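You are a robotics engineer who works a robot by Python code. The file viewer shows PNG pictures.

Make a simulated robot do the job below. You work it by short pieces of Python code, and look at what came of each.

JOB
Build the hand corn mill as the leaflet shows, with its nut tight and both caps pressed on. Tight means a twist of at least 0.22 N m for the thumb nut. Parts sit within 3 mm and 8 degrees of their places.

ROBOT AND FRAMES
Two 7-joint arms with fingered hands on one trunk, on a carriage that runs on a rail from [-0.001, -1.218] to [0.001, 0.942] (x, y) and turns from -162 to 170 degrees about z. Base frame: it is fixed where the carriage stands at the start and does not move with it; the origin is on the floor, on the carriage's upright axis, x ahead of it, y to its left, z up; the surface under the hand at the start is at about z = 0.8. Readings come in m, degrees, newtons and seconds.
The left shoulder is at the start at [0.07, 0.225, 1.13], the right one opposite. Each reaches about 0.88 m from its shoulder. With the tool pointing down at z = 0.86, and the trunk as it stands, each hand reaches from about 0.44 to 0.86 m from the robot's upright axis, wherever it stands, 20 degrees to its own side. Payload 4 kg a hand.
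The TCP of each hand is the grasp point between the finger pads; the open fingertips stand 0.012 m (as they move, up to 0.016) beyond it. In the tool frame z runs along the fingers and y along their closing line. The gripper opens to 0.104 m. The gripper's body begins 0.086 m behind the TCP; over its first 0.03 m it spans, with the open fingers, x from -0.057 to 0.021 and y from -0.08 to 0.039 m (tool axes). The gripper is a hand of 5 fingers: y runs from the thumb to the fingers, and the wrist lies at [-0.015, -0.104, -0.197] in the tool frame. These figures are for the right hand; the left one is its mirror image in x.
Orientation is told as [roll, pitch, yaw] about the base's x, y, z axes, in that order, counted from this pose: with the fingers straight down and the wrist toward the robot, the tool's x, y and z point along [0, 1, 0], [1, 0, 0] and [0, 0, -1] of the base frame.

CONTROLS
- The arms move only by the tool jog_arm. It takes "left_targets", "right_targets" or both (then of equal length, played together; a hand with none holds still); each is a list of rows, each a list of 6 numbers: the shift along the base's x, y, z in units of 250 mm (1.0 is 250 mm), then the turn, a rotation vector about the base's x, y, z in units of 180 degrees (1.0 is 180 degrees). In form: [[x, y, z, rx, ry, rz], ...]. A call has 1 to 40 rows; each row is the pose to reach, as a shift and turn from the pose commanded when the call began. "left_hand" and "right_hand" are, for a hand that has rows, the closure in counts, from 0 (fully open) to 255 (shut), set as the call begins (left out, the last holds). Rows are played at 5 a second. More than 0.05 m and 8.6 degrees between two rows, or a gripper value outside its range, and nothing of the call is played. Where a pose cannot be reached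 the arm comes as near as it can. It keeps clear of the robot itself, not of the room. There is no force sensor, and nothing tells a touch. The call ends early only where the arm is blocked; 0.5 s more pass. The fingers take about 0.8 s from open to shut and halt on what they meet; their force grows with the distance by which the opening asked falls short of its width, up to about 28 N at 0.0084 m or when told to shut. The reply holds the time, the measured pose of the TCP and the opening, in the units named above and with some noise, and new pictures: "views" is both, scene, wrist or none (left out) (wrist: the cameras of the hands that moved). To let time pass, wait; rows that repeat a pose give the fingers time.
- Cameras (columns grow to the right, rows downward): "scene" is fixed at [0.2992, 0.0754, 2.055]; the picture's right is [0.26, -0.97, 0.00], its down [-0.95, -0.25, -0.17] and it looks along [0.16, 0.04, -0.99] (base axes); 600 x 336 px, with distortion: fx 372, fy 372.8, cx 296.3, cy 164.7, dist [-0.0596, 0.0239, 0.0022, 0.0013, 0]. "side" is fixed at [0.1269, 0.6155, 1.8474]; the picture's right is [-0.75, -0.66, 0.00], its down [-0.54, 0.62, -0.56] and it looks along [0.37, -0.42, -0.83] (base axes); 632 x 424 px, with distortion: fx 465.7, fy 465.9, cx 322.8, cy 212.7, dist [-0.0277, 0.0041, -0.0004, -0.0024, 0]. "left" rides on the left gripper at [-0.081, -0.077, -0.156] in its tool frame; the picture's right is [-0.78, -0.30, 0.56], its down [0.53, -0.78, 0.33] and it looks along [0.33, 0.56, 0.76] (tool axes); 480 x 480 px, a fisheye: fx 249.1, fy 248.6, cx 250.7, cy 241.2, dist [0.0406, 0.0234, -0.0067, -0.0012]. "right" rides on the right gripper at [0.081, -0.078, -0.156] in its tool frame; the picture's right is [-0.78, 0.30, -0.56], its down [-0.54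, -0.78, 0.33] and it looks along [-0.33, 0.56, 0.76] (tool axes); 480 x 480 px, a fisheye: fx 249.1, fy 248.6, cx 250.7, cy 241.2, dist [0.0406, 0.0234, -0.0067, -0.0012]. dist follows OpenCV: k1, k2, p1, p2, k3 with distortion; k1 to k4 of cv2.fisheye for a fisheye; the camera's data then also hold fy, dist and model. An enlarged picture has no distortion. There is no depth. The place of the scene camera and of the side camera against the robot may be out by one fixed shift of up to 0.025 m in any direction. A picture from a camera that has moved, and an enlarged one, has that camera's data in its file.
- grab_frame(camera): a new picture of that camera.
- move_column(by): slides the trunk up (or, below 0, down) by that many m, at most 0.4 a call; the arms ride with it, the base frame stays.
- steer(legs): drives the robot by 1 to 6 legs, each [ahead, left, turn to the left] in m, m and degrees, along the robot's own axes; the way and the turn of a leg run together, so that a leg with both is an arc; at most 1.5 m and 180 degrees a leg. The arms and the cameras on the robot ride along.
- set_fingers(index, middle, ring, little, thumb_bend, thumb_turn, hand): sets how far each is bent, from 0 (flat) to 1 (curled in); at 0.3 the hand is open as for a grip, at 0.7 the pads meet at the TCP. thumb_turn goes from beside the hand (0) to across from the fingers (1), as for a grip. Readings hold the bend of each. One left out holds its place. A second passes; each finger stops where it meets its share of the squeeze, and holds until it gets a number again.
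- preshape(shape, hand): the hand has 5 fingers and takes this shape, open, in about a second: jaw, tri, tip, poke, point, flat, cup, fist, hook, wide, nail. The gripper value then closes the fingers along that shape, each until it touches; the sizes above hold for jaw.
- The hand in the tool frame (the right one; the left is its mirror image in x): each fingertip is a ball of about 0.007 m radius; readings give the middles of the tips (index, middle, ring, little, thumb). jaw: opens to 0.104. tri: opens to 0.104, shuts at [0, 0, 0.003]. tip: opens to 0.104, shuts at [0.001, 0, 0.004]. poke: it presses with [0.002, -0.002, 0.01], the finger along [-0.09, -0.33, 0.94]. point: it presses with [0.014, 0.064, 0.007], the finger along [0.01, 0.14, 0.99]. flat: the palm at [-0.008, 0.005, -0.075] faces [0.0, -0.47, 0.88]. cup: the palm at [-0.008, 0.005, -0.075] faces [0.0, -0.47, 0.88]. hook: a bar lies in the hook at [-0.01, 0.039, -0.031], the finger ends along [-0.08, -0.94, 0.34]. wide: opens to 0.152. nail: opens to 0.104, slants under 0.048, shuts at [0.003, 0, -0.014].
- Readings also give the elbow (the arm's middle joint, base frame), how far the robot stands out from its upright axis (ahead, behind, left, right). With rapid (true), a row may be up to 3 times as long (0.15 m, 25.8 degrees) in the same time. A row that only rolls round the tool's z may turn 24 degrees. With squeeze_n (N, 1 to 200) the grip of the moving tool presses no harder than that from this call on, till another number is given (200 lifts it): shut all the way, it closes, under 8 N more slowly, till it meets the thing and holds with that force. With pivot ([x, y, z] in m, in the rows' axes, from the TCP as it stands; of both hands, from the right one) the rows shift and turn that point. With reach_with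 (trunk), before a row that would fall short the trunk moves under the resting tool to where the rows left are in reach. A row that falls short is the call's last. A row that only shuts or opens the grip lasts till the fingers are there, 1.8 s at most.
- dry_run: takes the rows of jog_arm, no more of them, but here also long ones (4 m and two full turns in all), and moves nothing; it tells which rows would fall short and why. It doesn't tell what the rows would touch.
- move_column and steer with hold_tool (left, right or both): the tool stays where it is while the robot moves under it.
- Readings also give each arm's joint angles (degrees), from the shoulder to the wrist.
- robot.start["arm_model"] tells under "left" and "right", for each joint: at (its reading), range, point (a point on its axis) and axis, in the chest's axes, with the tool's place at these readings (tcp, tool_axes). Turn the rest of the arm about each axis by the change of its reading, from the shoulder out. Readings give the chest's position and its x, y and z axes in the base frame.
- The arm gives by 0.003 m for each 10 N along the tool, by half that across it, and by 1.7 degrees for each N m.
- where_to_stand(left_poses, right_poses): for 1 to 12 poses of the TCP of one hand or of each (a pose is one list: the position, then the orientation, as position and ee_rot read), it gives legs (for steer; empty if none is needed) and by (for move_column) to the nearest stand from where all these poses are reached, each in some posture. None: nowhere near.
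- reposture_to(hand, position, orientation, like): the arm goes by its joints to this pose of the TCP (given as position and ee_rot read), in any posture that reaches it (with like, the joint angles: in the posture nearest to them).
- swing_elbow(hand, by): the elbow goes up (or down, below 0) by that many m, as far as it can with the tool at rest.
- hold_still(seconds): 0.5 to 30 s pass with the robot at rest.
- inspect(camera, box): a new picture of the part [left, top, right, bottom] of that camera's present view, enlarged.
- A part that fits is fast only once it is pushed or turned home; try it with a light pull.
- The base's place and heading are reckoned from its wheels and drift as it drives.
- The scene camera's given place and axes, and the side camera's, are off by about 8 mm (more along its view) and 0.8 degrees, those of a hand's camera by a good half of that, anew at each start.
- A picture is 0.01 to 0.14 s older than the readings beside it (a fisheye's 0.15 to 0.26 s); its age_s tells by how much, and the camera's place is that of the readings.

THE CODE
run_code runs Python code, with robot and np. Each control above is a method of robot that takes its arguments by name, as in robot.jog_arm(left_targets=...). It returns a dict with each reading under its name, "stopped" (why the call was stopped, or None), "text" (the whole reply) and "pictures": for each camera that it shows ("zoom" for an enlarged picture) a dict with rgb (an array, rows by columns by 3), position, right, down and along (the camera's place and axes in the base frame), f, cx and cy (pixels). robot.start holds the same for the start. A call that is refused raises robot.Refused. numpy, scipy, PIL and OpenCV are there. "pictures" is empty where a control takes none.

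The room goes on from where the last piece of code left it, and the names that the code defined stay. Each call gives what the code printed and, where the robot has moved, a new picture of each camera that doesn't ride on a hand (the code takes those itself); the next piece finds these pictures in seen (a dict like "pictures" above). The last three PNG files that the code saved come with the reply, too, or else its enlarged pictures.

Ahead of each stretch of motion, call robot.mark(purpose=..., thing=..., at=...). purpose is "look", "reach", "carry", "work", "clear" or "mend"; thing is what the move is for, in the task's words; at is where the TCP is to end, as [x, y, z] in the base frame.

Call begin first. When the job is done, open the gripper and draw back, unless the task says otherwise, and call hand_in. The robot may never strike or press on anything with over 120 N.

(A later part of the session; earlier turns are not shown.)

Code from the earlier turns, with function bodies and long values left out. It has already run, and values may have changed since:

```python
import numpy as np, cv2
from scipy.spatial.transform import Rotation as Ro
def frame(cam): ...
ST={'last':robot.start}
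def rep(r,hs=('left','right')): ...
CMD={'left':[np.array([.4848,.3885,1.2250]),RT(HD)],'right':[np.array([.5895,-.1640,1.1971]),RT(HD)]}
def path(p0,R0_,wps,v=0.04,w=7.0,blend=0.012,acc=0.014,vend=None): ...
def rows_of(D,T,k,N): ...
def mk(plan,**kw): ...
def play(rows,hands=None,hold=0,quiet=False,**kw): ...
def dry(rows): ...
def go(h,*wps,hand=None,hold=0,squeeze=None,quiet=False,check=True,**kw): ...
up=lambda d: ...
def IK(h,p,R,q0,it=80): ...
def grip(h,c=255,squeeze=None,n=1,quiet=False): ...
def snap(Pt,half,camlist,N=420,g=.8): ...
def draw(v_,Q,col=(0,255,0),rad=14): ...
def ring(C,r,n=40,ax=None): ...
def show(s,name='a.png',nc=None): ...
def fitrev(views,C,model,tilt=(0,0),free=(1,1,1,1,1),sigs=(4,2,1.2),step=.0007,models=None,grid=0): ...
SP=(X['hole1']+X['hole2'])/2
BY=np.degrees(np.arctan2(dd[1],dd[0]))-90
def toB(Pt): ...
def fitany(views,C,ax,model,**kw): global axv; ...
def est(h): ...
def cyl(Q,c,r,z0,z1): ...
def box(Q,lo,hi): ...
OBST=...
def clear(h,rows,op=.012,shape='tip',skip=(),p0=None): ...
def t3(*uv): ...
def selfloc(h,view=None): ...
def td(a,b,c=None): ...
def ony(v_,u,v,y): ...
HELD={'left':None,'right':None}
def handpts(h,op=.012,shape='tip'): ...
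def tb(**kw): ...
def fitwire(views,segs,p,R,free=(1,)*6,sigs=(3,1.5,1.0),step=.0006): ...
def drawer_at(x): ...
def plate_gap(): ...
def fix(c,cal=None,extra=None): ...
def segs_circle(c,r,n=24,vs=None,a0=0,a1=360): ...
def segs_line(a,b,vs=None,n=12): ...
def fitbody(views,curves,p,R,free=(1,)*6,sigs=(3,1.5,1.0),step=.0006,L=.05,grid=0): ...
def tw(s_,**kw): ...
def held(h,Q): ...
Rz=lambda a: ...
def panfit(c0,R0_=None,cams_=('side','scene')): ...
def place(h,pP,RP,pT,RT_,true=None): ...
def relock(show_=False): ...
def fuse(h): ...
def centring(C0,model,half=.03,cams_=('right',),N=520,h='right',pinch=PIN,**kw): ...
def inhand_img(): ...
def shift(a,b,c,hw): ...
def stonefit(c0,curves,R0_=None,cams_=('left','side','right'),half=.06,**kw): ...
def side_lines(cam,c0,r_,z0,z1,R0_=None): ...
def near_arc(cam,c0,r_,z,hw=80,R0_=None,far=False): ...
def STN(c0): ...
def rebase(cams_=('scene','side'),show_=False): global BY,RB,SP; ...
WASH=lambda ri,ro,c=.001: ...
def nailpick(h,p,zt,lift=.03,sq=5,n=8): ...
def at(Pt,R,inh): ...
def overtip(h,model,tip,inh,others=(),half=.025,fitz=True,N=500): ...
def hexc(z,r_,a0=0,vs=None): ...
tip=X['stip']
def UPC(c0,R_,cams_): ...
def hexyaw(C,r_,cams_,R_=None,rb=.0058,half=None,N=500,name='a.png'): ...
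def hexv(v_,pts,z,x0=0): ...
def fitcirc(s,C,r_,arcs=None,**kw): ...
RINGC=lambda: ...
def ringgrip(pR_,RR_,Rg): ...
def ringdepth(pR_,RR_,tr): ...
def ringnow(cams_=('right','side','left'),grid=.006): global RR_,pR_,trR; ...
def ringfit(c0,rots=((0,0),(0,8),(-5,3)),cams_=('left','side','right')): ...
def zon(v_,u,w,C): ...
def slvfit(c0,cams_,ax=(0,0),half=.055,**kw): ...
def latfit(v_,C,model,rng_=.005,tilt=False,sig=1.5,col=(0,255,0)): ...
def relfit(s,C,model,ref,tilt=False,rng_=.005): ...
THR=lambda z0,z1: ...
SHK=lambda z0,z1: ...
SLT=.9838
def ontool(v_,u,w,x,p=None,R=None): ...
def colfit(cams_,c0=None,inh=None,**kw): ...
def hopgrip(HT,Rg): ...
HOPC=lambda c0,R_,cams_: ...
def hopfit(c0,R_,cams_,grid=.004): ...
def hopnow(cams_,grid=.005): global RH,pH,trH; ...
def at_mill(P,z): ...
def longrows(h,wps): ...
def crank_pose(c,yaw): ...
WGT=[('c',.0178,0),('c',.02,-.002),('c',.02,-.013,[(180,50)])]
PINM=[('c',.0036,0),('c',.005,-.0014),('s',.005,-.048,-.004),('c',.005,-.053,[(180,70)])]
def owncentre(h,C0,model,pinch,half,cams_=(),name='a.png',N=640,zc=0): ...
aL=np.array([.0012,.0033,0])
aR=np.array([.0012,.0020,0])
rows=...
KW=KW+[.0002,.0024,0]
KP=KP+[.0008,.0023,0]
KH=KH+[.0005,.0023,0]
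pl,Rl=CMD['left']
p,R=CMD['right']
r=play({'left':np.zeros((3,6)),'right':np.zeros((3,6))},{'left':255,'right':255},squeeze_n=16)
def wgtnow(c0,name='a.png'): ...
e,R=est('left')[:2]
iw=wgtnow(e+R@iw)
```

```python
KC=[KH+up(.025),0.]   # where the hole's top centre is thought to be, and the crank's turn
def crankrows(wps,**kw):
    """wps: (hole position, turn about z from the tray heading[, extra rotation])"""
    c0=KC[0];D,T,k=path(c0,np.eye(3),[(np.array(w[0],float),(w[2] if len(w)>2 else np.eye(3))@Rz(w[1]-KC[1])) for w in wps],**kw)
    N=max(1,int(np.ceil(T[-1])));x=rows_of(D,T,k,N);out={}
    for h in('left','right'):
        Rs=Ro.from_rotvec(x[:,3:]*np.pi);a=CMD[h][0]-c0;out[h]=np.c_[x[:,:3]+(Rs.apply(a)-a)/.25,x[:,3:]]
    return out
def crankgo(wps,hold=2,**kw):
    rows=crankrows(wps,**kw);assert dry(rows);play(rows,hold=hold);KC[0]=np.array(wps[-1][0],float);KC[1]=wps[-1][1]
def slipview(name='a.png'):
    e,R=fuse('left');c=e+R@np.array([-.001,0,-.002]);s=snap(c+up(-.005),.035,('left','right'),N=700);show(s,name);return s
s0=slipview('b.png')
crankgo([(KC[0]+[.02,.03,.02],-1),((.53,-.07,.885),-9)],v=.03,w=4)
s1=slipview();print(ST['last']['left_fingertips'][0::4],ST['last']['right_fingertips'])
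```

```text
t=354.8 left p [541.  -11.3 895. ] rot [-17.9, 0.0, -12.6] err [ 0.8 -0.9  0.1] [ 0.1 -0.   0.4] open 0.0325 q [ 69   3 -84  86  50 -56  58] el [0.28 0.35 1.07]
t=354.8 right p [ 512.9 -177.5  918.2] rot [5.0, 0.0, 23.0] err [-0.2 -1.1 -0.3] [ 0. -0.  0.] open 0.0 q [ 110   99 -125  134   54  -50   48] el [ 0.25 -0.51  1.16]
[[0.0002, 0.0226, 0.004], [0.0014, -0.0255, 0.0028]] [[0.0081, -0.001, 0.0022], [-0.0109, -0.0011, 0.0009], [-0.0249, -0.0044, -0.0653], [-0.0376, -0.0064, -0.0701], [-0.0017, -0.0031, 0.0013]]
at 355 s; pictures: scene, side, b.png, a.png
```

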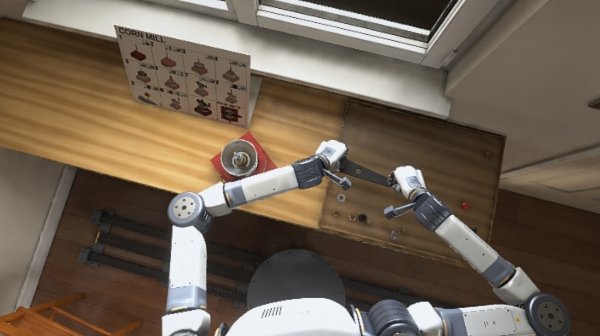

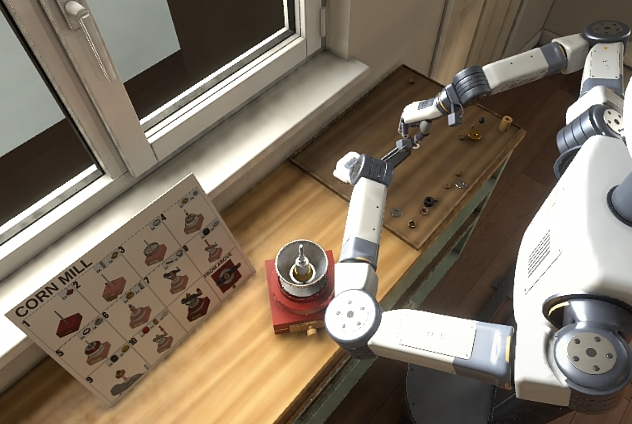

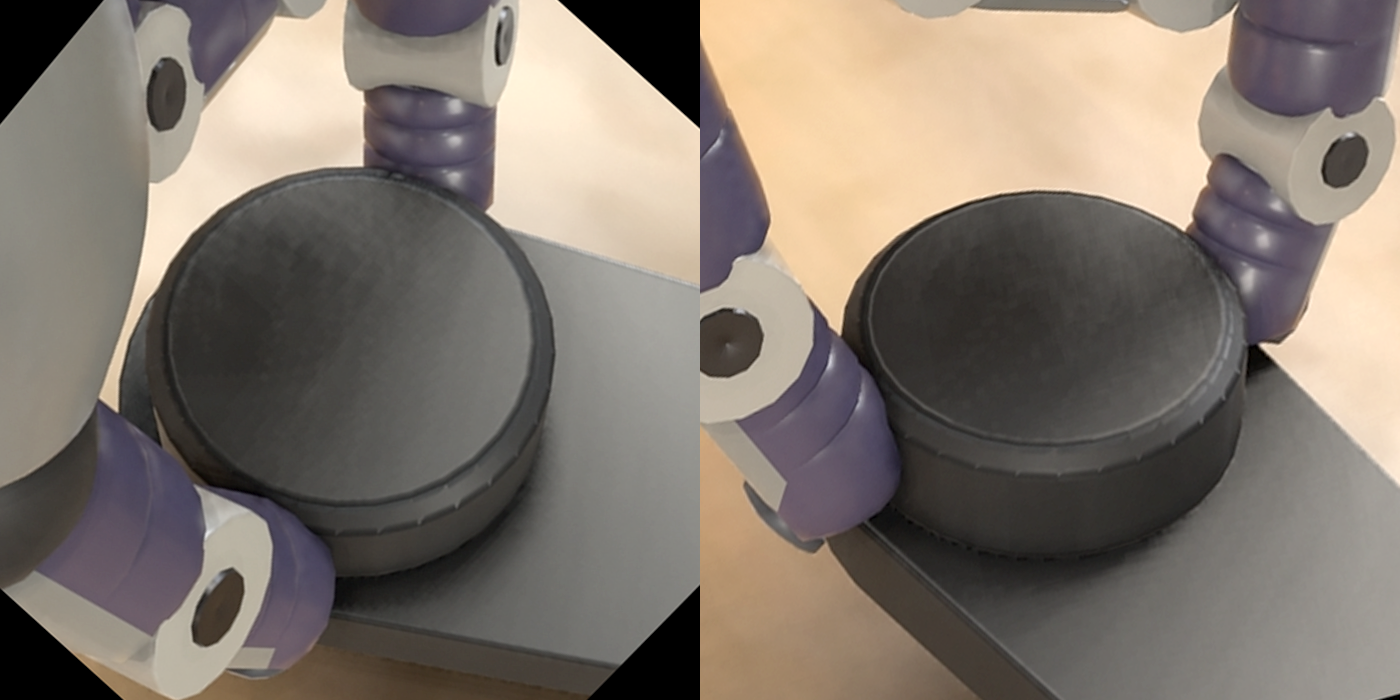

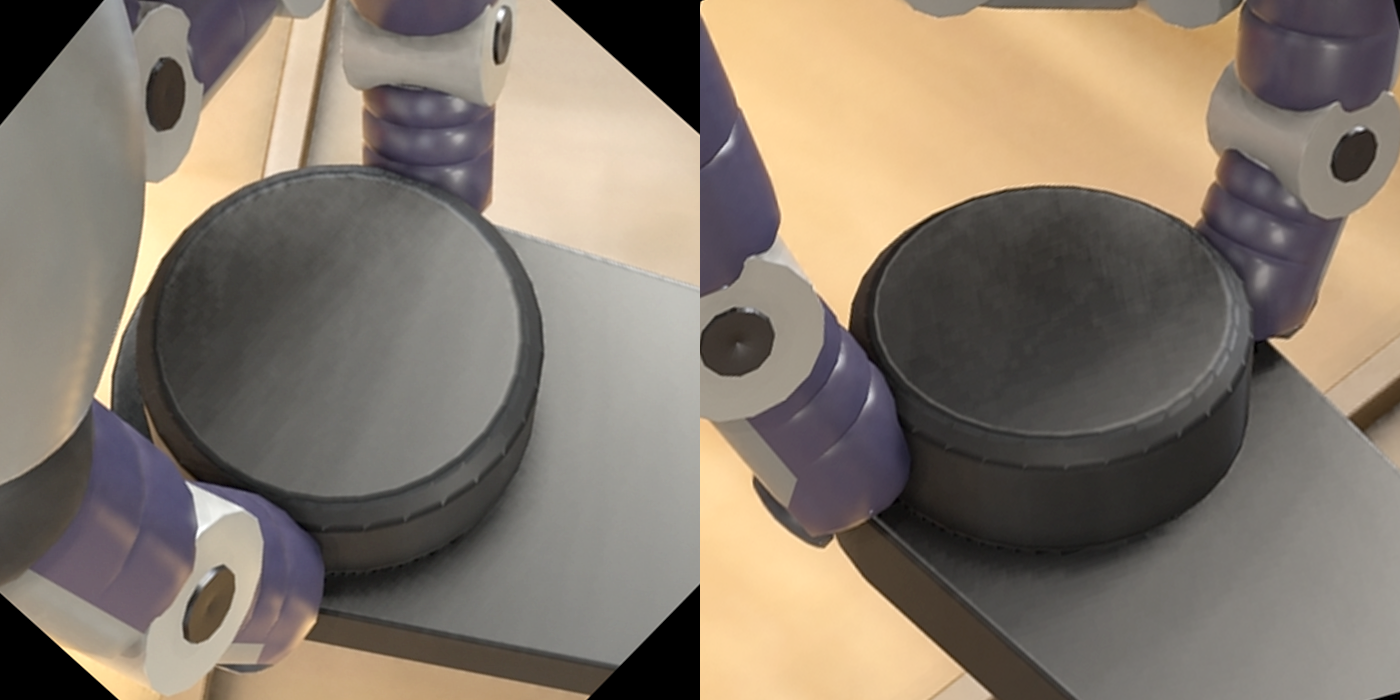

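```python
e,R=fuse('right');s=snap(e+up(-.005),.04,('right','left','side'),N=640);show(s)
s=snap(KC[0],.13,('scene','side','left'),N=640);show(s,'b.png')
```

```text
at 355 s; pictures: a.png, b.png
```

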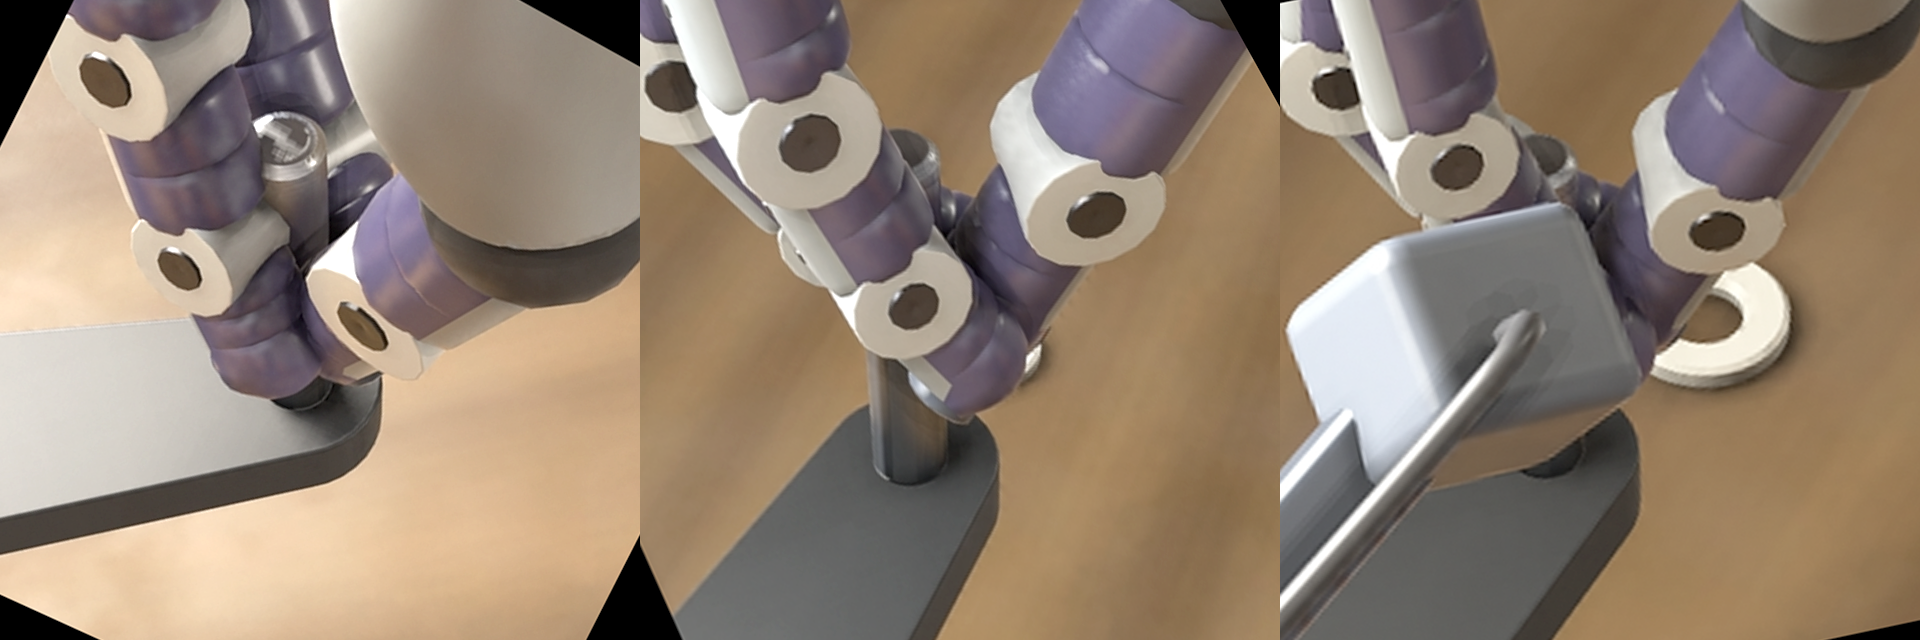

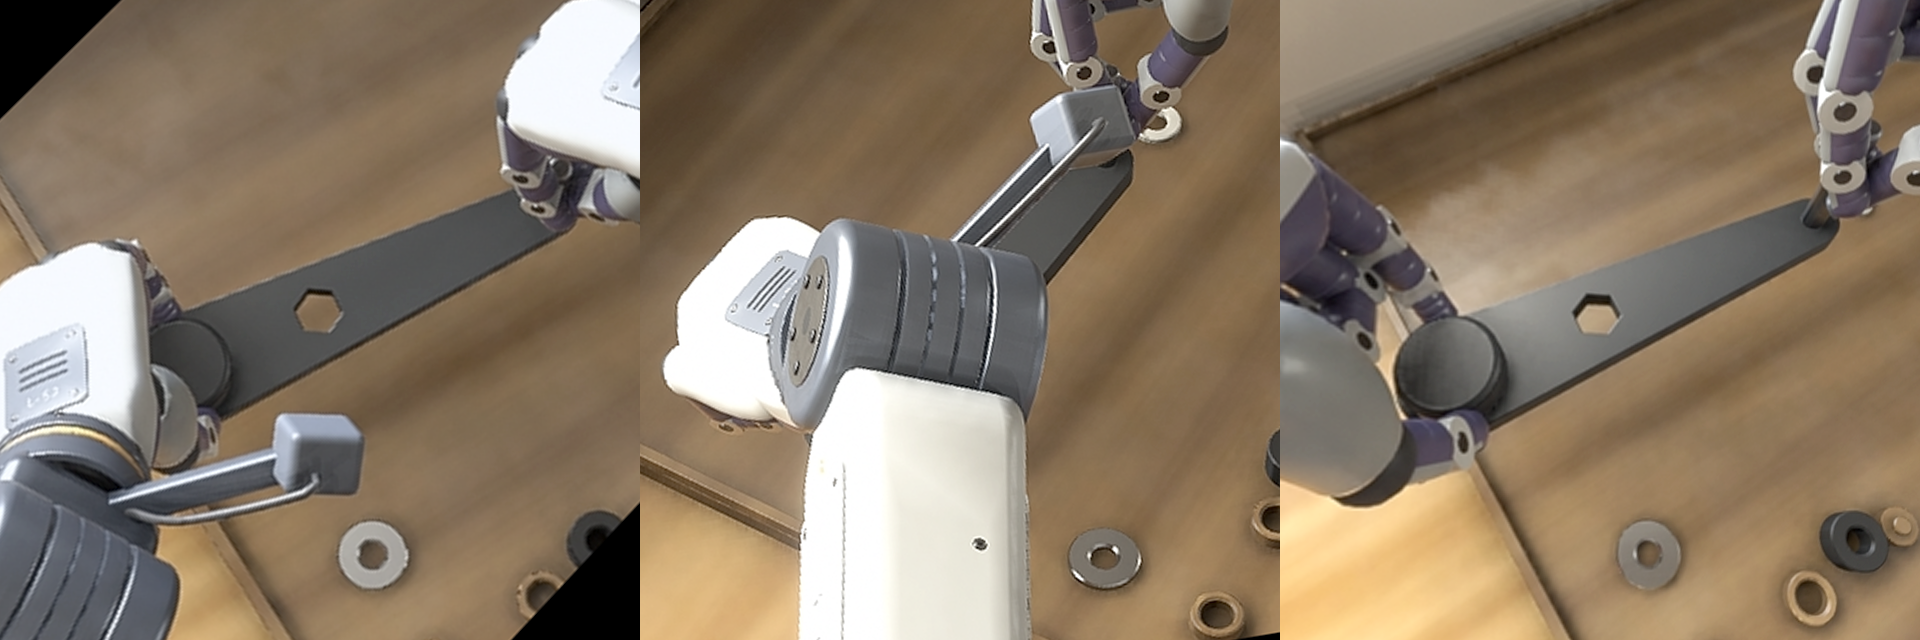

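```python
def CRK(c0,R_,cams_,hexr=.0099):
    cur=hexc(0,hexr,0)+[segs_line((.0237,.05,0),(.0237,0,0),n=20),segs_line((-.0237,.05,0),(-.0237,0,0),n=20)][:0]
    cur+=[segs_circle((0,.0605,.013),.0178,30),segs_circle((0,.0605,.011),.02,30)]
    return cur
e,R=fuse('right');eL,RLt=fuse('left')
s=snap(e+up(-.005),.04,('right','left'),N=640)
print('pin top',tw(s,right=(290,138),left=(270,152)),'tcp',e);print('foot',tw(s,right=(302,385),left=(270,462)))
sk=snap(KC[0],.02,('left','right','scene'),N=600);show(sk)
```

```text
pin top (array([ 0.519 , -0.1752,  0.9408]), [0.0011, 0.0011]) tcp [ 0.5128 -0.1769  0.9183]
foot (array([ 0.52  , -0.1764,  0.8846]), [0.0003, 0.0003])
at 355 s; pictures: a.png
```

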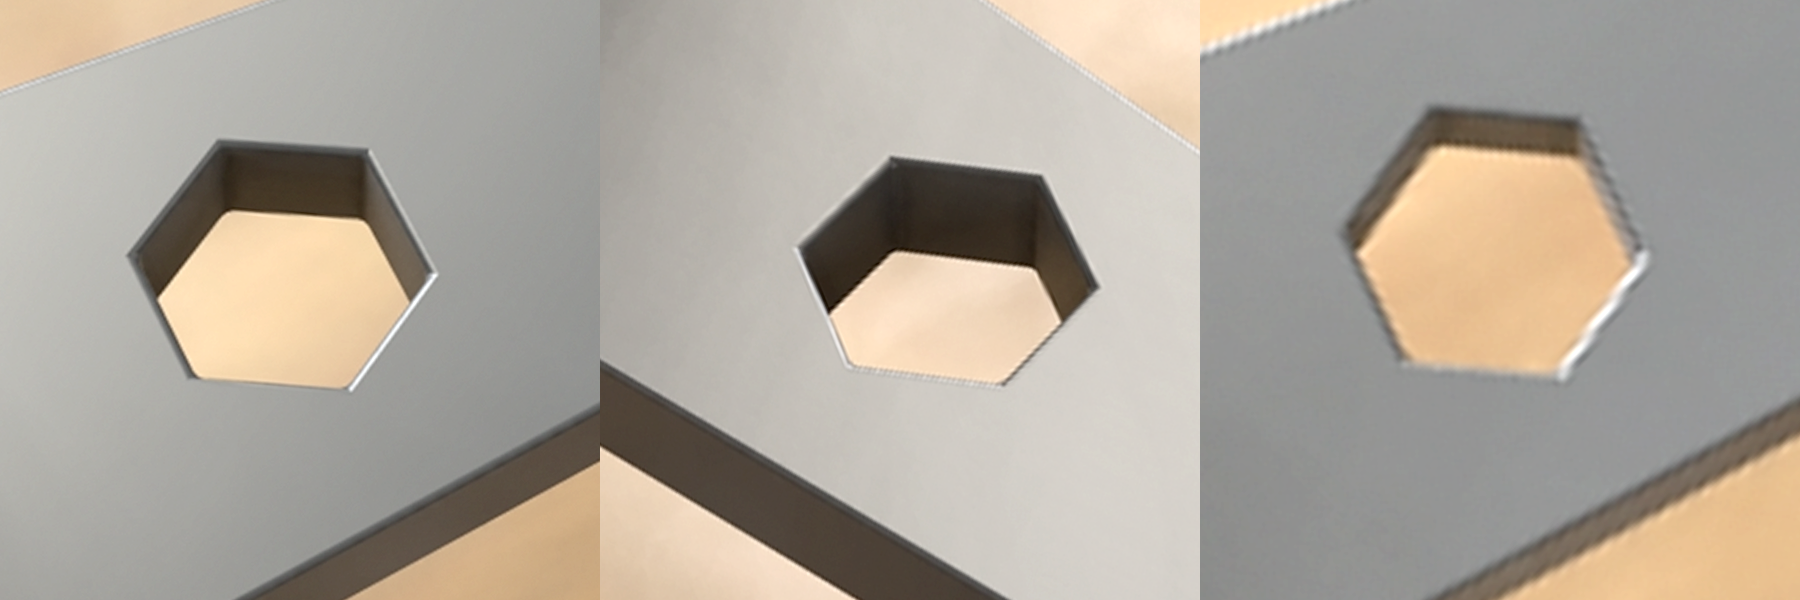

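```python
c,er=tw(sk,left=(282,265),right=(348,271),scene=(295,241));print(c,er)
hexv(sk['left'],[(219,140),(370,150),(438,274),(352,391),(189,379),(126,255)],c[2])
hexv(sk['right'],[(890,157),(1043,176),(1100,287),(1004,386),(847,369),(795,248)],c[2],600)
hexv(sk['scene'],[(1431,107),(1582,118),(1649,254),(1564,381),(1404,366),(1341,231)],c[2],1200)
KC[0]=c.copy();KC[1]=-7.3
YT=BY-1.8
wps=[((.55,.02,.99),-17),((.535,.14,1.068),-29),((.49,.25,1.075),YT),((*SP[:2],1.073),YT),((*SP[:2],1.057),YT)]
rows=crankrows(wps,v=.036,w=4.5,vend=.004,blend=.008);print(dry(rows))
u_=np.linspace(-.117,.084,30);Q=np.vstack([c+Rz(KC[1])@np.array([sx*min(.0237,.0237+y_*.11),y_,-.01]) for y_ in u_ for sx in(-1,1)]);held('left',Q)
clear('left',rows,.04,'tip');clear('right',rows,.003,'tri')
q=np.array(ST['last']['left_joint angles'],float)
for x in rows['left'][::2]:
    q=IK('left',CMD['left'][0]+x[:3]*.25,Ro.from_rotvec(x[3:]*np.pi).as_matrix()@CMD['left'][1],q)[0];print(np.round(q).astype(int).tolist(),end=' ')
```

```text
[ 0.5337 -0.0713  0.8842] [0.0008, 0.0005, 0.0007]
centre [533.2 -70.7 884.2] r 10.46 yaw world -7.3 yaw to base -29.1
centre [534.3 -71.1 884.2] r 10.35 yaw world -7.2 yaw to base -28.9
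centre [533.6 -71.9 884.2] r 10.35 yaw world -6.9 yaw to base -28.7
True
clear mm: {'spindle': (19, 17.0, [-53, -16, 39])} rows 17
clear mm: {} rows 17
[66, 4, -82, 85, 50, -56, 53] [71, 8, -79, 85, 61, -57, 42] [76, 12, -75, 83, 74, -59, 29] [79, 17, -71, 80, 86, -64, 15] [82, 20, -67, 75, 95, -71, 1] [82, 25, -65, 73, 102, -77, -12] [83, 29, -65, 70, 108, -81, -22] [82, 34, -66, 71, 110, -83, -25] [81, 34, -65, 71, 109, -82, -26]
at 355 s; pictures: scene, side
```

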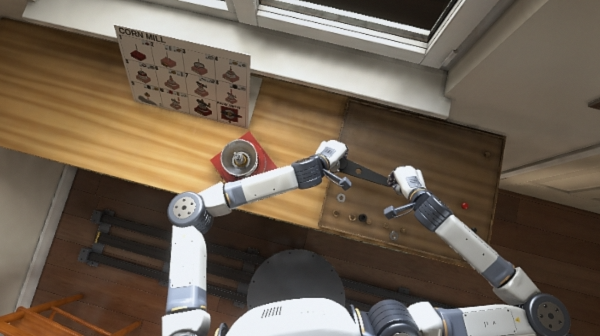

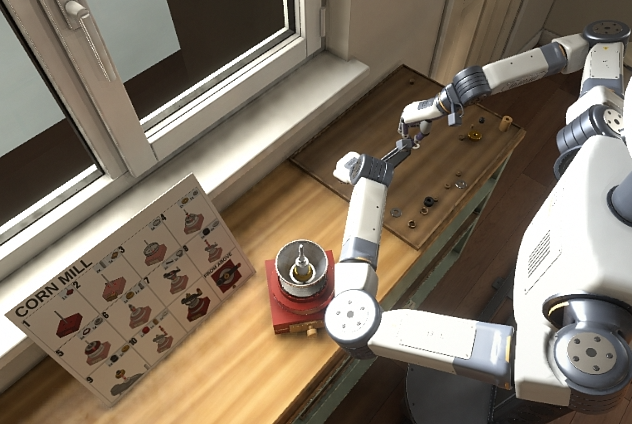

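```python
crankgo(wps,v=.036,w=4.5,vend=.004,blend=.008)
print(ST['last']['left_fingertips'][0::4],ST['last']['right_fingertips'])
eL=fuse('left');eR=fuse('right')
sk=snap(tip+up(.008),.025,('left','right','scene','side'),N=480)
for v_ in sk.values(): draw(v_,ring(tip,.003,10),(255,0,0));draw(v_,ring(tip+up(.0167),.0104,30))
show(sk);s1=slipview('b.png')
```

```text
t=358.9 left p [ 506.   339.8 1066.6] rot [-17.8, 0.0, -45.9] err [-0.5  1.1 -1.1] [ 0.1 -0.1 -0.1] open 0.0324 q [ 80  33 -60  71 106 -86 -24] el [0.18 0.5  1.15]
t=358.9 right p [ 393.2  214.2 1091.4] rot [4.7, 0.1, -9.7] err [-0.7  0.4  0.1] [-0.3  0.1  0.1] open 0.0 q [ 121    5 -100  109   88  -96  134] el [ 0.42 -0.08  1.36]
[[0.0002, 0.0226, 0.004], [-0.0002, -0.0258, 0.0036]] [[0.0079, -0.0018, 0.002], [-0.0109, -0.0011, 0.0009], [-0.0249, -0.0044, -0.0653], [-0.0376, -0.0064, -0.0701], [-0.0017, -0.0031, 0.0013]]
at 359 s; pictures: scene, side, a.png, b.png
```

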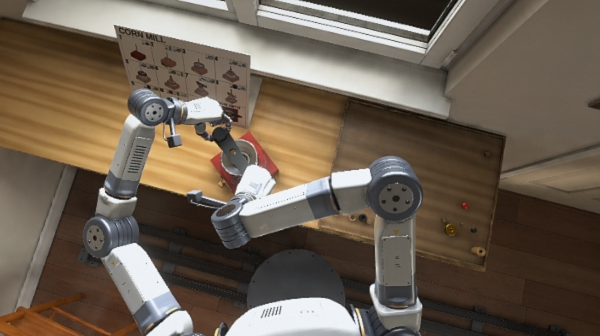

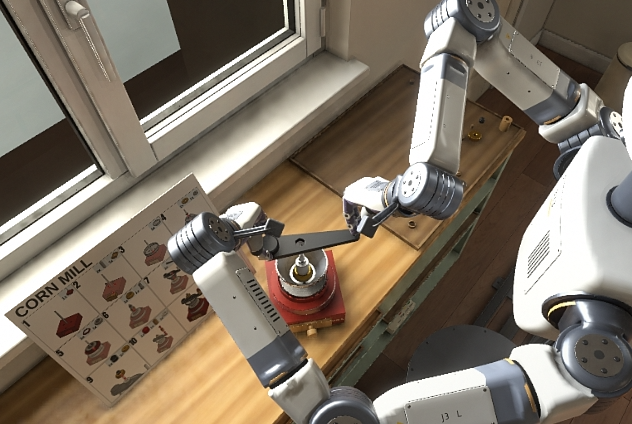

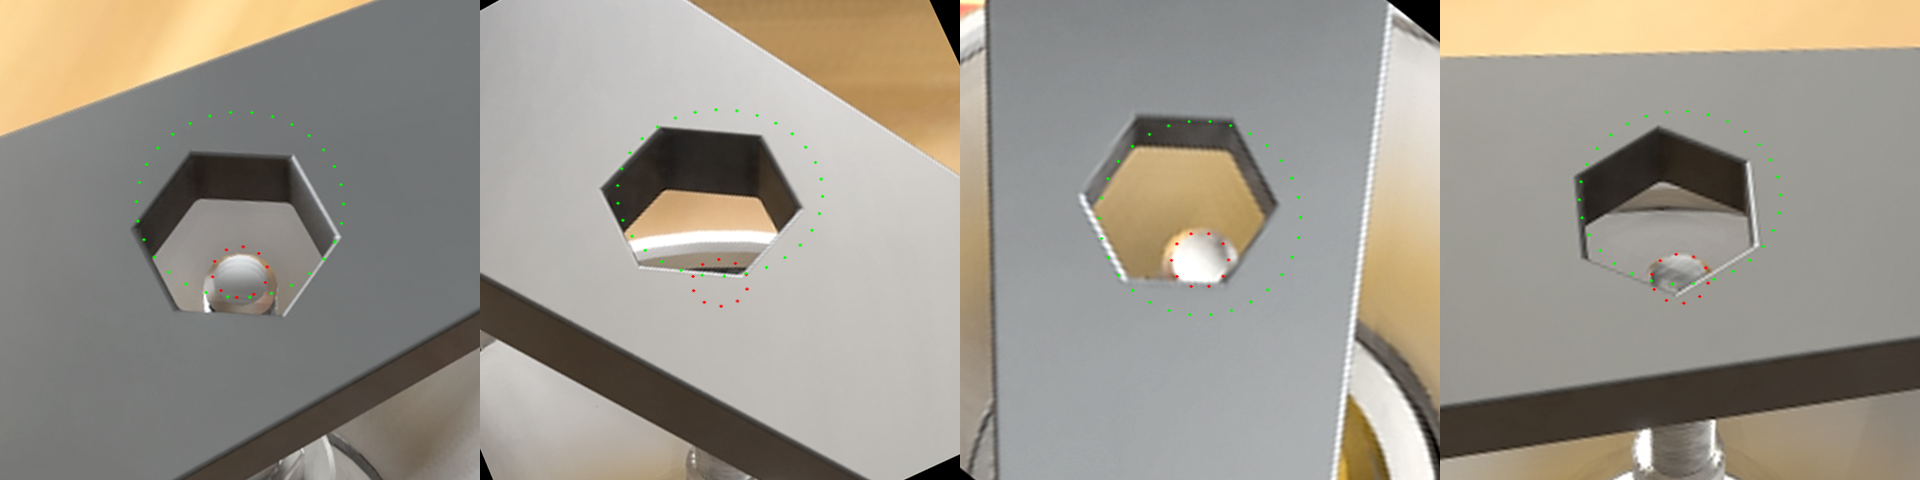

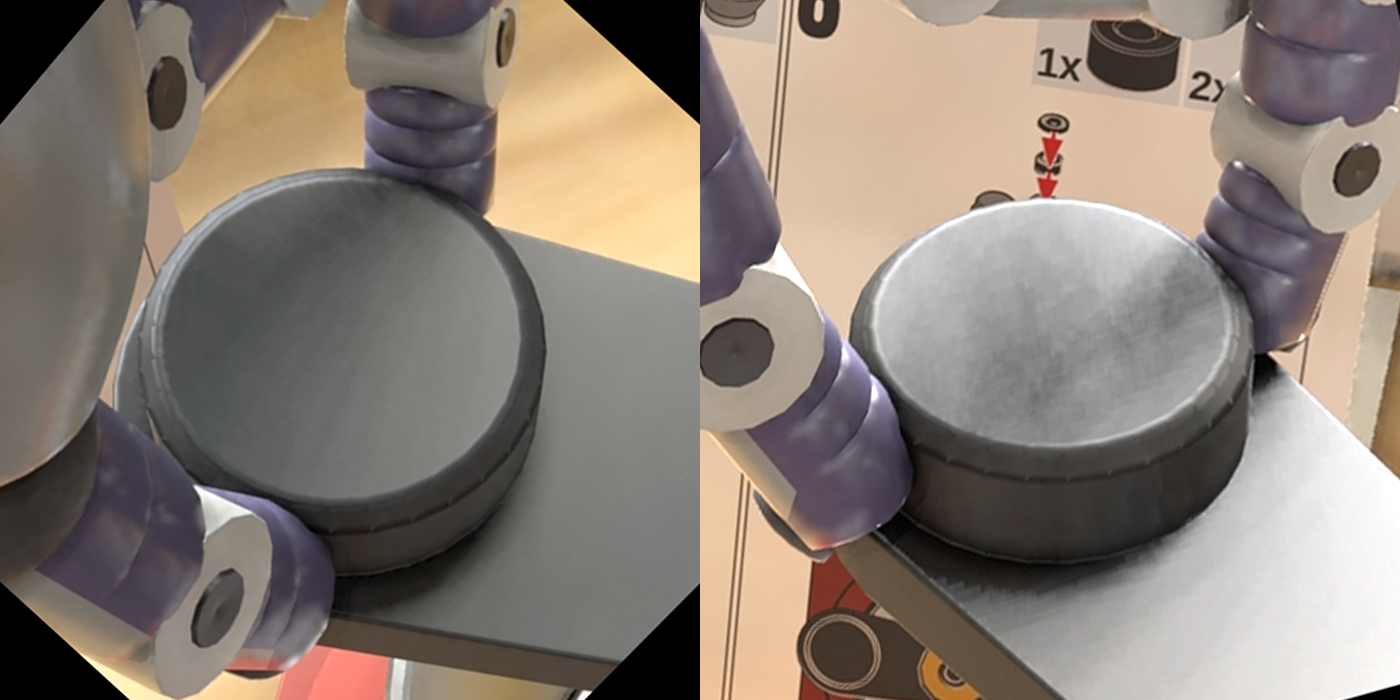

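```python
c,er=tw(sk,left=(236,235),right=(221,201),scene=(218,199),side=(228,211));print((c-tip)*1e3,er)
_,y1=hexv(sk['left'],[(190,152),(294,156),(341,237),(284,317),(174,311),(131,229)],c[2])
_,y2=hexv(sk['scene'],[(1135,115),(1233,119),(1278,204),(1225,284),(1125,280),(1079,196)],c[2],960)
_,y3=hexv(sk['side'],[(1658,127),(1750,162),(1758,246),(1677,296),(1583,258),(1575,177)],c[2],1440)
KC[0]=c.copy();KC[1]=(y1+y2+y3)/3-60;print(KC,YT)
SX=np.array([.4688,.2902])
crankgo([((*tip[:2],1.047),YT),((*SX,.998),YT)],v=.012,vend=.004,blend=.003,acc=.005)
eL=fuse('left');eR=fuse('right')
sk=snap(np.r_[SX,.992],.02,('left','right','scene','side'),N=480);show(sk)
```

```text
[-0.7556  2.5164 16.3923] [0.0008, 0.0006, 0.0005, 0.0007]
centre [ 466.8  293.7 1056.7] r 10.41 yaw world 21.4 yaw to base -0.4
centre [ 467.3  293.5 1056.7] r 10.26 yaw world 21.1 yaw to base -0.6
centre [ 467.6  292.6 1056.7] r 10.29 yaw world 21.6 yaw to base -0.2
[array([0.467 , 0.2932, 1.0567]), np.float64(-38.6572908242529)] -40.065880943780144
t=361.0 left p [ 508.7  335.  1010.8] rot [-18.0, 0.0, -47.0] err [-0.7  0.2  1.8] [0.  0.  0.2] open 0.0324 q [ 74  33 -61  71 105 -82 -29] el [0.18 0.5  1.12]
t=361.0 right p [ 391.4  212.6 1031. ] rot [4.5, 0.1, -10.9] err [-2.3 -0.1 -1.5] [-0.5  0.2  0.3] open 0.0 q [ 115    2 -105  111   82  -94  140] el [ 0.43 -0.06  1.33]
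at 361 s; pictures: scene, side, a.png
```

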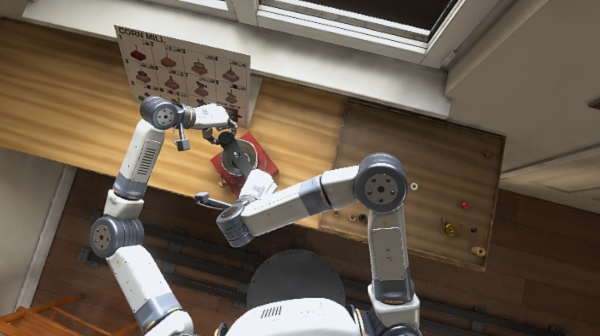

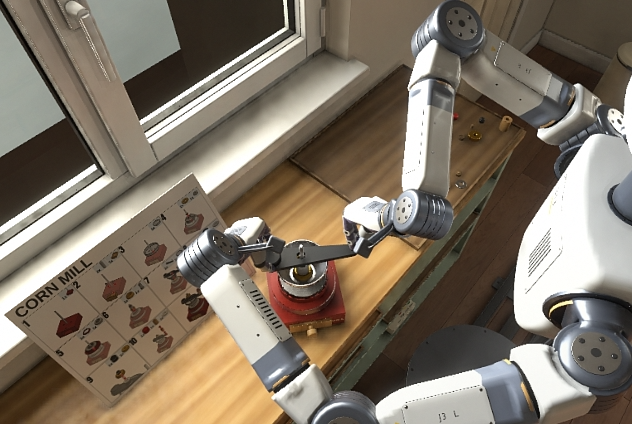

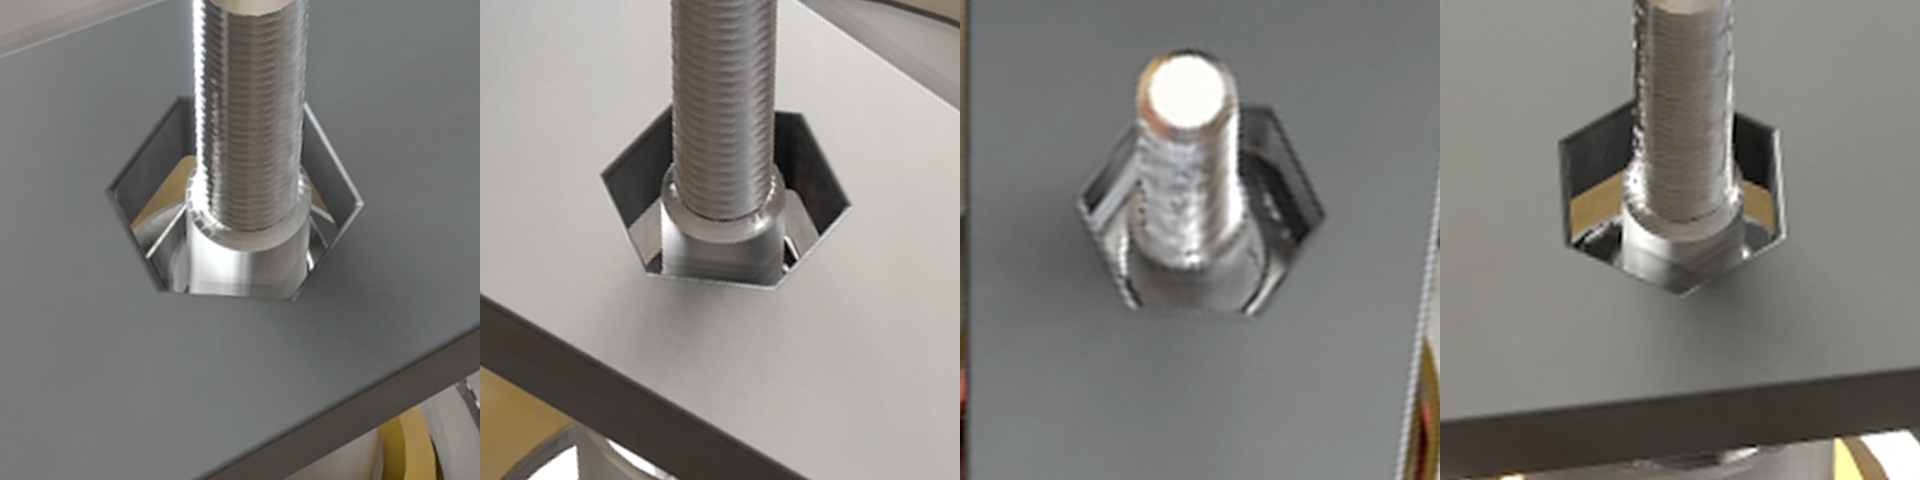

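```python
def solveoff(s,C,offs):
    A=[];y=[]
    for k,o in offs.items():
        d=(C-s[k]['position'])*[1,1,0];d/=np.linalg.norm(d);A.append(np.cross(d,[0,0,1.])[:2]);y.append(o)
    d=np.linalg.lstsq(np.array(A),np.array(y),rcond=None)[0];print('offset mm',np.round(d,2),'res',np.round(np.array(A)@d-y,2));return np.r_[d,0]*1e-3
d=solveoff(sk,np.r_[SX,.992],dict(left=-1.0,right=.2,scene=1.25,side=-.9))
c,er=tw(sk,left=(235,197),right=(245.5,191),scene=(242,209),side=(232.5,193));print(c,er)
_,y1=hexv(sk['left'],[(106,190),(364,203),(179,96),(295,300)],c[2]);_,y2=hexv(sk['side'],[(1559,141),(1786,238),(1566,246),(1781,129)],c[2],1440)
cor=np.array([.0007,-.00025,0])-d;dz=SLT-.0105+.010-c[2];print(cor,dz)
k0=KC[0].copy()
crankgo([(k0+cor+up(-.002),KC[1]),(k0+cor+up(dz+.003),KC[1])],v=.003,blend=.001)
eL=fuse('left');eR=fuse('right')
sk=snap(np.r_[SX,.985],.02,('left','right','scene','side'),N=480);show(sk)
```

```text
offset mm [ 1.34 -0.23] res [-0.14 -0.03 -0.03  0.14]
[0.4693 0.2901 0.9991] [0.0003, 0.0007, 0.0006, 0.0003]
centre [469.3 289.8 999.1] r 10.37 yaw world 20.5 yaw to base -1.2
centre [469.9 289.9 999.1] r 10.48 yaw world 19.3 yaw to base -2.4
[-0.0006 -0.      0.    ] -0.015752927719703824
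t=362.7 left p [507.1 334.2 997.6] rot [-18.0, 0.0, -47.0] err [-1.6 -0.6  1.4] [0.  0.  0.2] open 0.0324 q [ 73  33 -61  71 104 -81 -30] el [0.18 0.5  1.11]
t=362.7 right p [ 390.5  211.4 1018.6] rot [4.5, 0.1, -10.9] err [-2.6 -1.3 -1.2] [-0.5  0.2  0.3] open 0.0 q [ 114    2 -106  111   80  -94  141] el [ 0.44 -0.06  1.32]
at 363 s; pictures: scene, side, a.png
```

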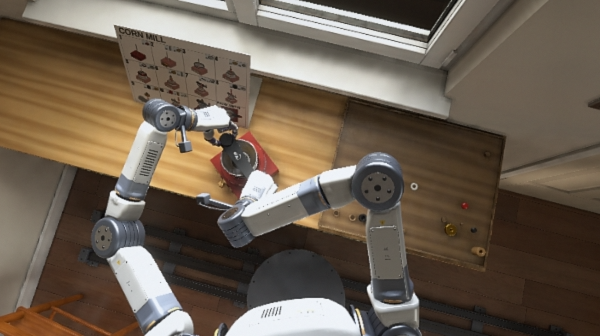

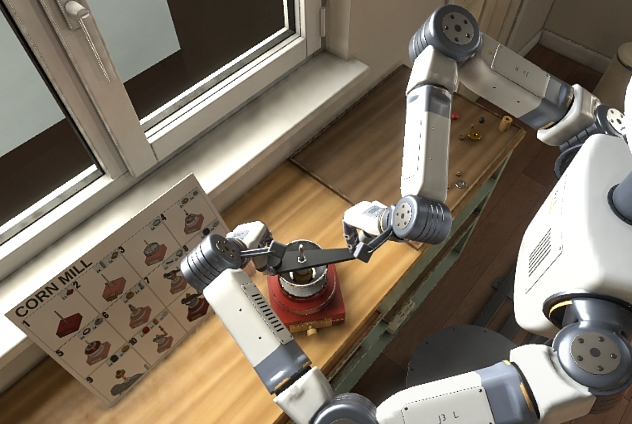

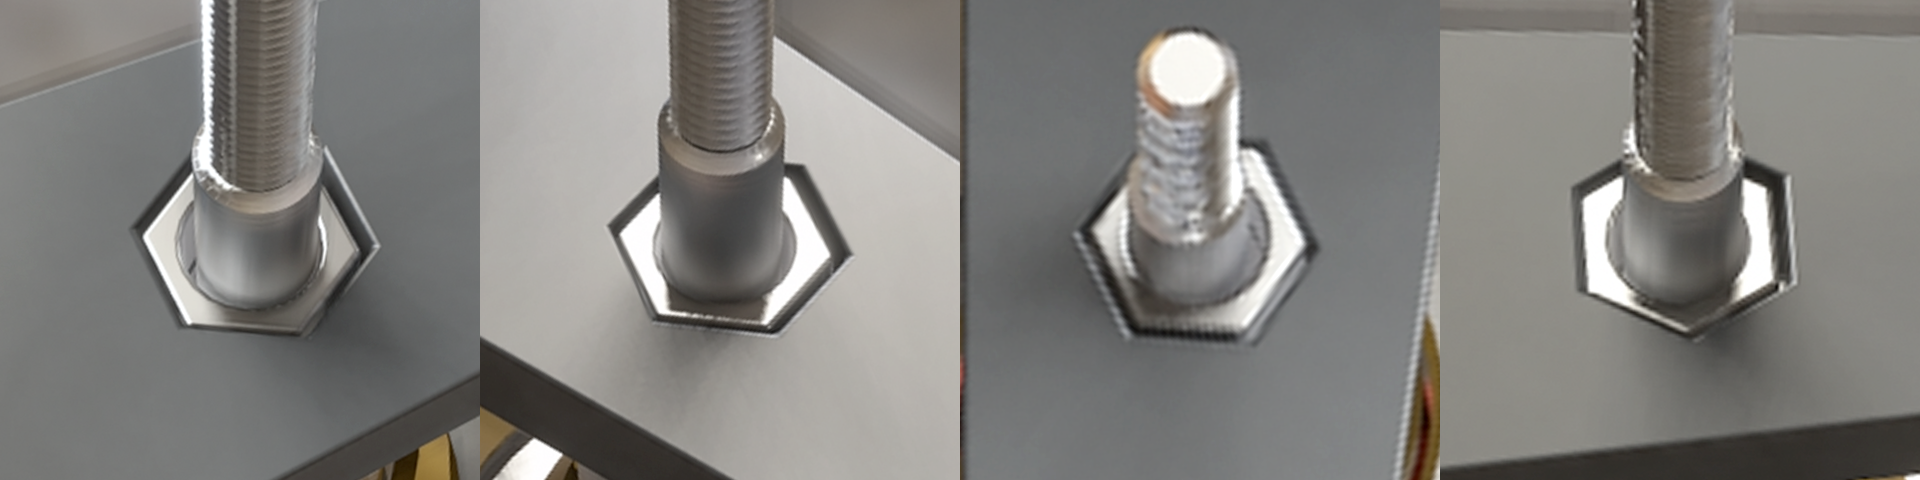

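```python
crankgo([(KC[0]+[.0005,0,-.0028],KC[1]+1.2)],v=.003,w=1.5,hold=0)
robot.mark(purpose='clear', thing='crank', at=[0.39,0.21,1.07])
grip('right',160,n=3);print(ST['last']['right_fingertips'])
e,R=fuse('right');s=snap(e+up(-.005),.04,('right','left','side'),N=640);show(s,'b.png')
eL=fuse('left');sk=snap(np.r_[SX,.985],.02,('left','right','scene','side'),N=480);show(sk)
```

```text
t=363.4 left p [507.9 335.2 996.7] rot [-17.7, -0.2, -46.2] err [-0.4 -0.4  3.3] [ 0.1 -0.4 -0.2] open 0.0326 q [ 72  33 -61  72 104 -80 -29] el [0.18 0.5  1.11]
t=363.4 right p [ 392.9  210.9 1016.1] rot [5.0, -0.2, -9.9] err [-2.3 -0.2 -0.9] [-0.  -0.2  0.1] open 0.0 q [ 114    3 -106  112   79  -93  141] el [ 0.44 -0.06  1.33]
t=365.0 right p [ 395.6  210.7 1015.7] rot [4.9, -0.1, -9.9] err [ 0.4 -0.4 -1.3] [-0.1 -0.1  0.1] open 0.0406 q [ 114    3 -106  112   79  -93  141] el [ 0.44 -0.06  1.33]
  tips [0.0083, 0.0277, 0.0047] [0.0004, -0.0279, 0.0024] [0.55, 0.55, 0.95, 0.96, 0.55, 1.0]
[[0.0083, 0.0277, 0.0047], [-0.0083, 0.0269, 0.0037], [-0.0249, -0.0064, -0.0556], [-0.0375, -0.0081, -0.0621], [0.0004, -0.0279, 0.0024]]
at 365 s; pictures: scene, side, b.png, a.png
```

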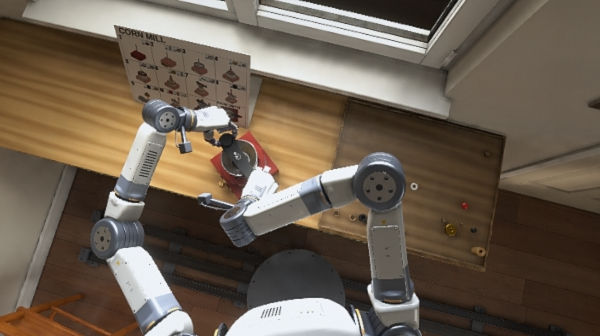

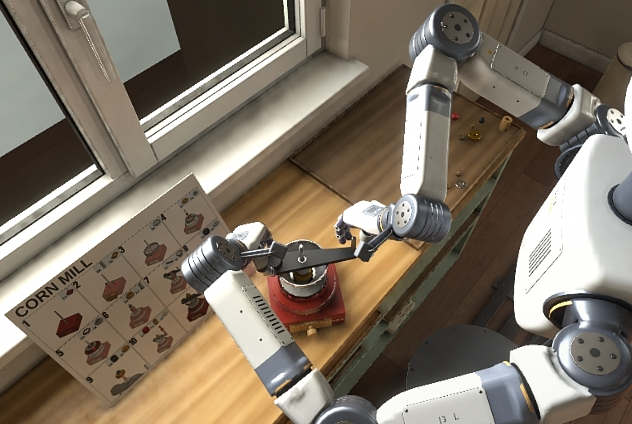

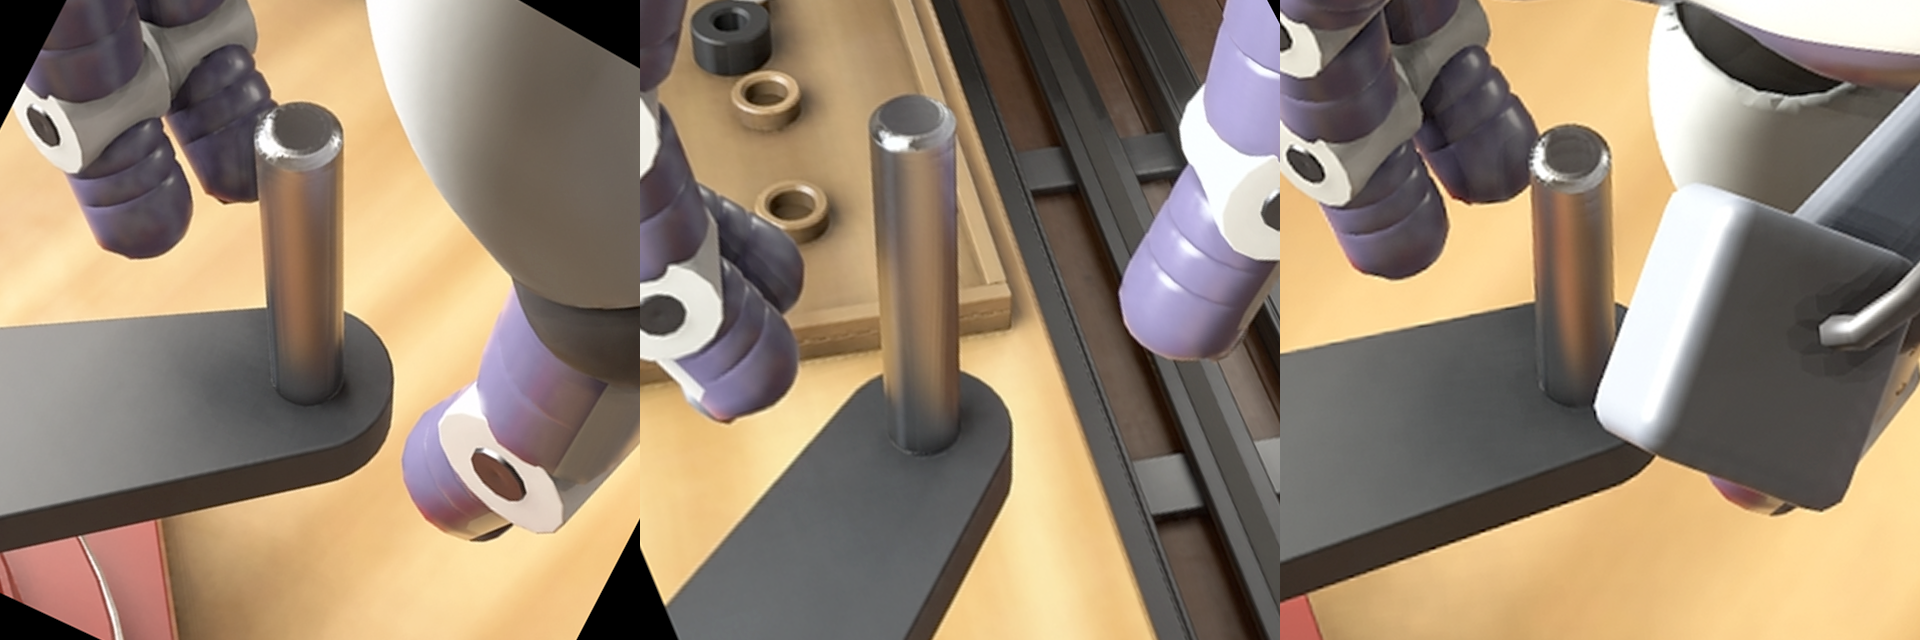

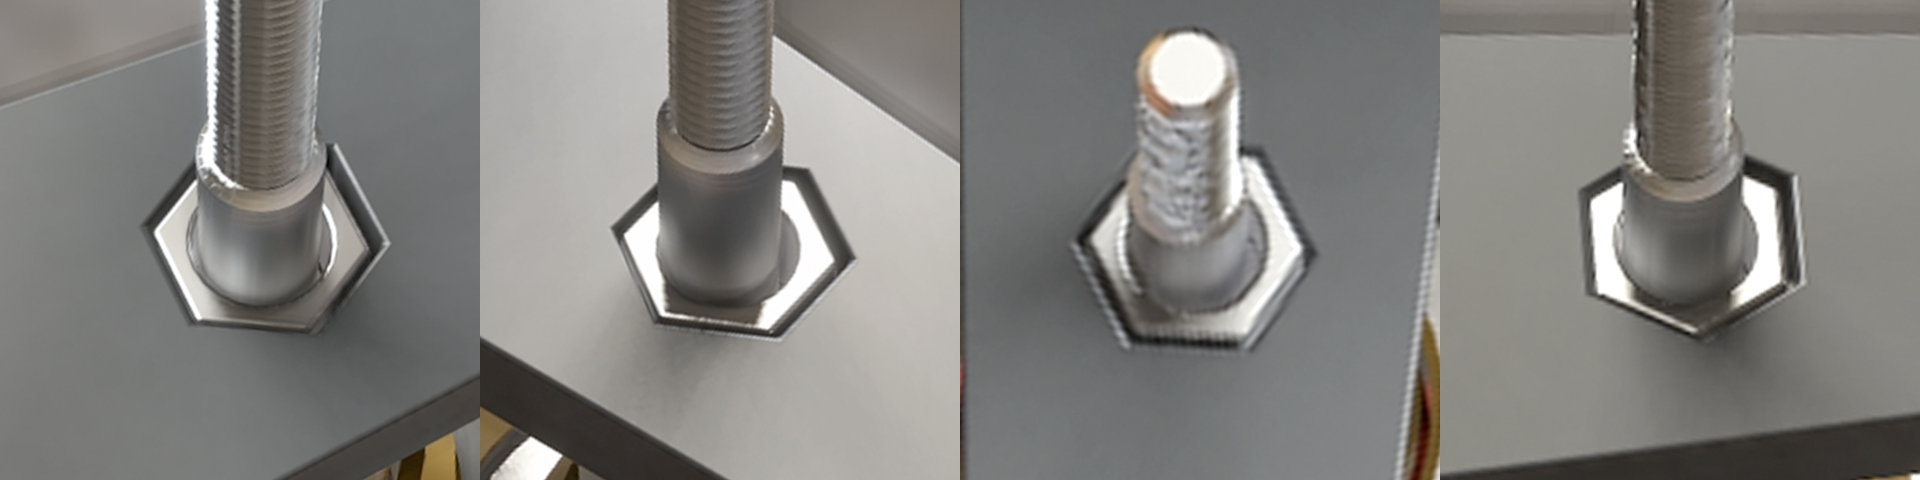

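```python
go('left',(CMD['left'][0]+up(.0025),None),hand=116,hold=2,check=False);HELD['left']=None
z0=ST['last']['chest position'][2]
r=robot.move_column(by=.1);ST['last']=r;print(z0,r['chest position'],r['trunk travel left (down, up)'])
for h in CMD: CMD[h][0]=CMD[h][0]+up(.1)
rep(r)
s=snap(np.r_[SX,.99],.125,('scene','side'),N=900);show(s)
sk=snap(np.r_[SX,.985],.02,('left','right','scene','side'),N=480);show(sk,'b.png')
```

```text
t=366.1 left p [506.1 335.5 996.6] rot [-18.0, 0.0, -46.1] err [-2.2 -0.1  0.7] [-0.   0.  -0.1] open 0.0571 q [ 72  34 -61  72 104 -80 -28] el [0.18 0.5  1.11]
1.1921 [-0.0001, -0.0006, 1.2875] [-0.784, 0.156]
t=367.9 left p [ 506.3  336.4 1096.1] rot [-18.0, 0.0, -46.1] err [-2.   0.8  0.2] [-0.   0.  -0.1] open 0.0583 q [ 74  34 -63  72 105 -80 -28] el [0.18 0.5  1.22]
t=367.9 right p [ 395.2  210.9 1114.9] rot [4.9, -0.1, -9.9] err [-0.  -0.2 -2.1] [-0.1 -0.1  0.1] open 0.0406 q [ 115    3 -106  112   80  -92  140] el [ 0.44 -0.06  1.43]
at 368 s; pictures: scene, side, a.png, b.png
```

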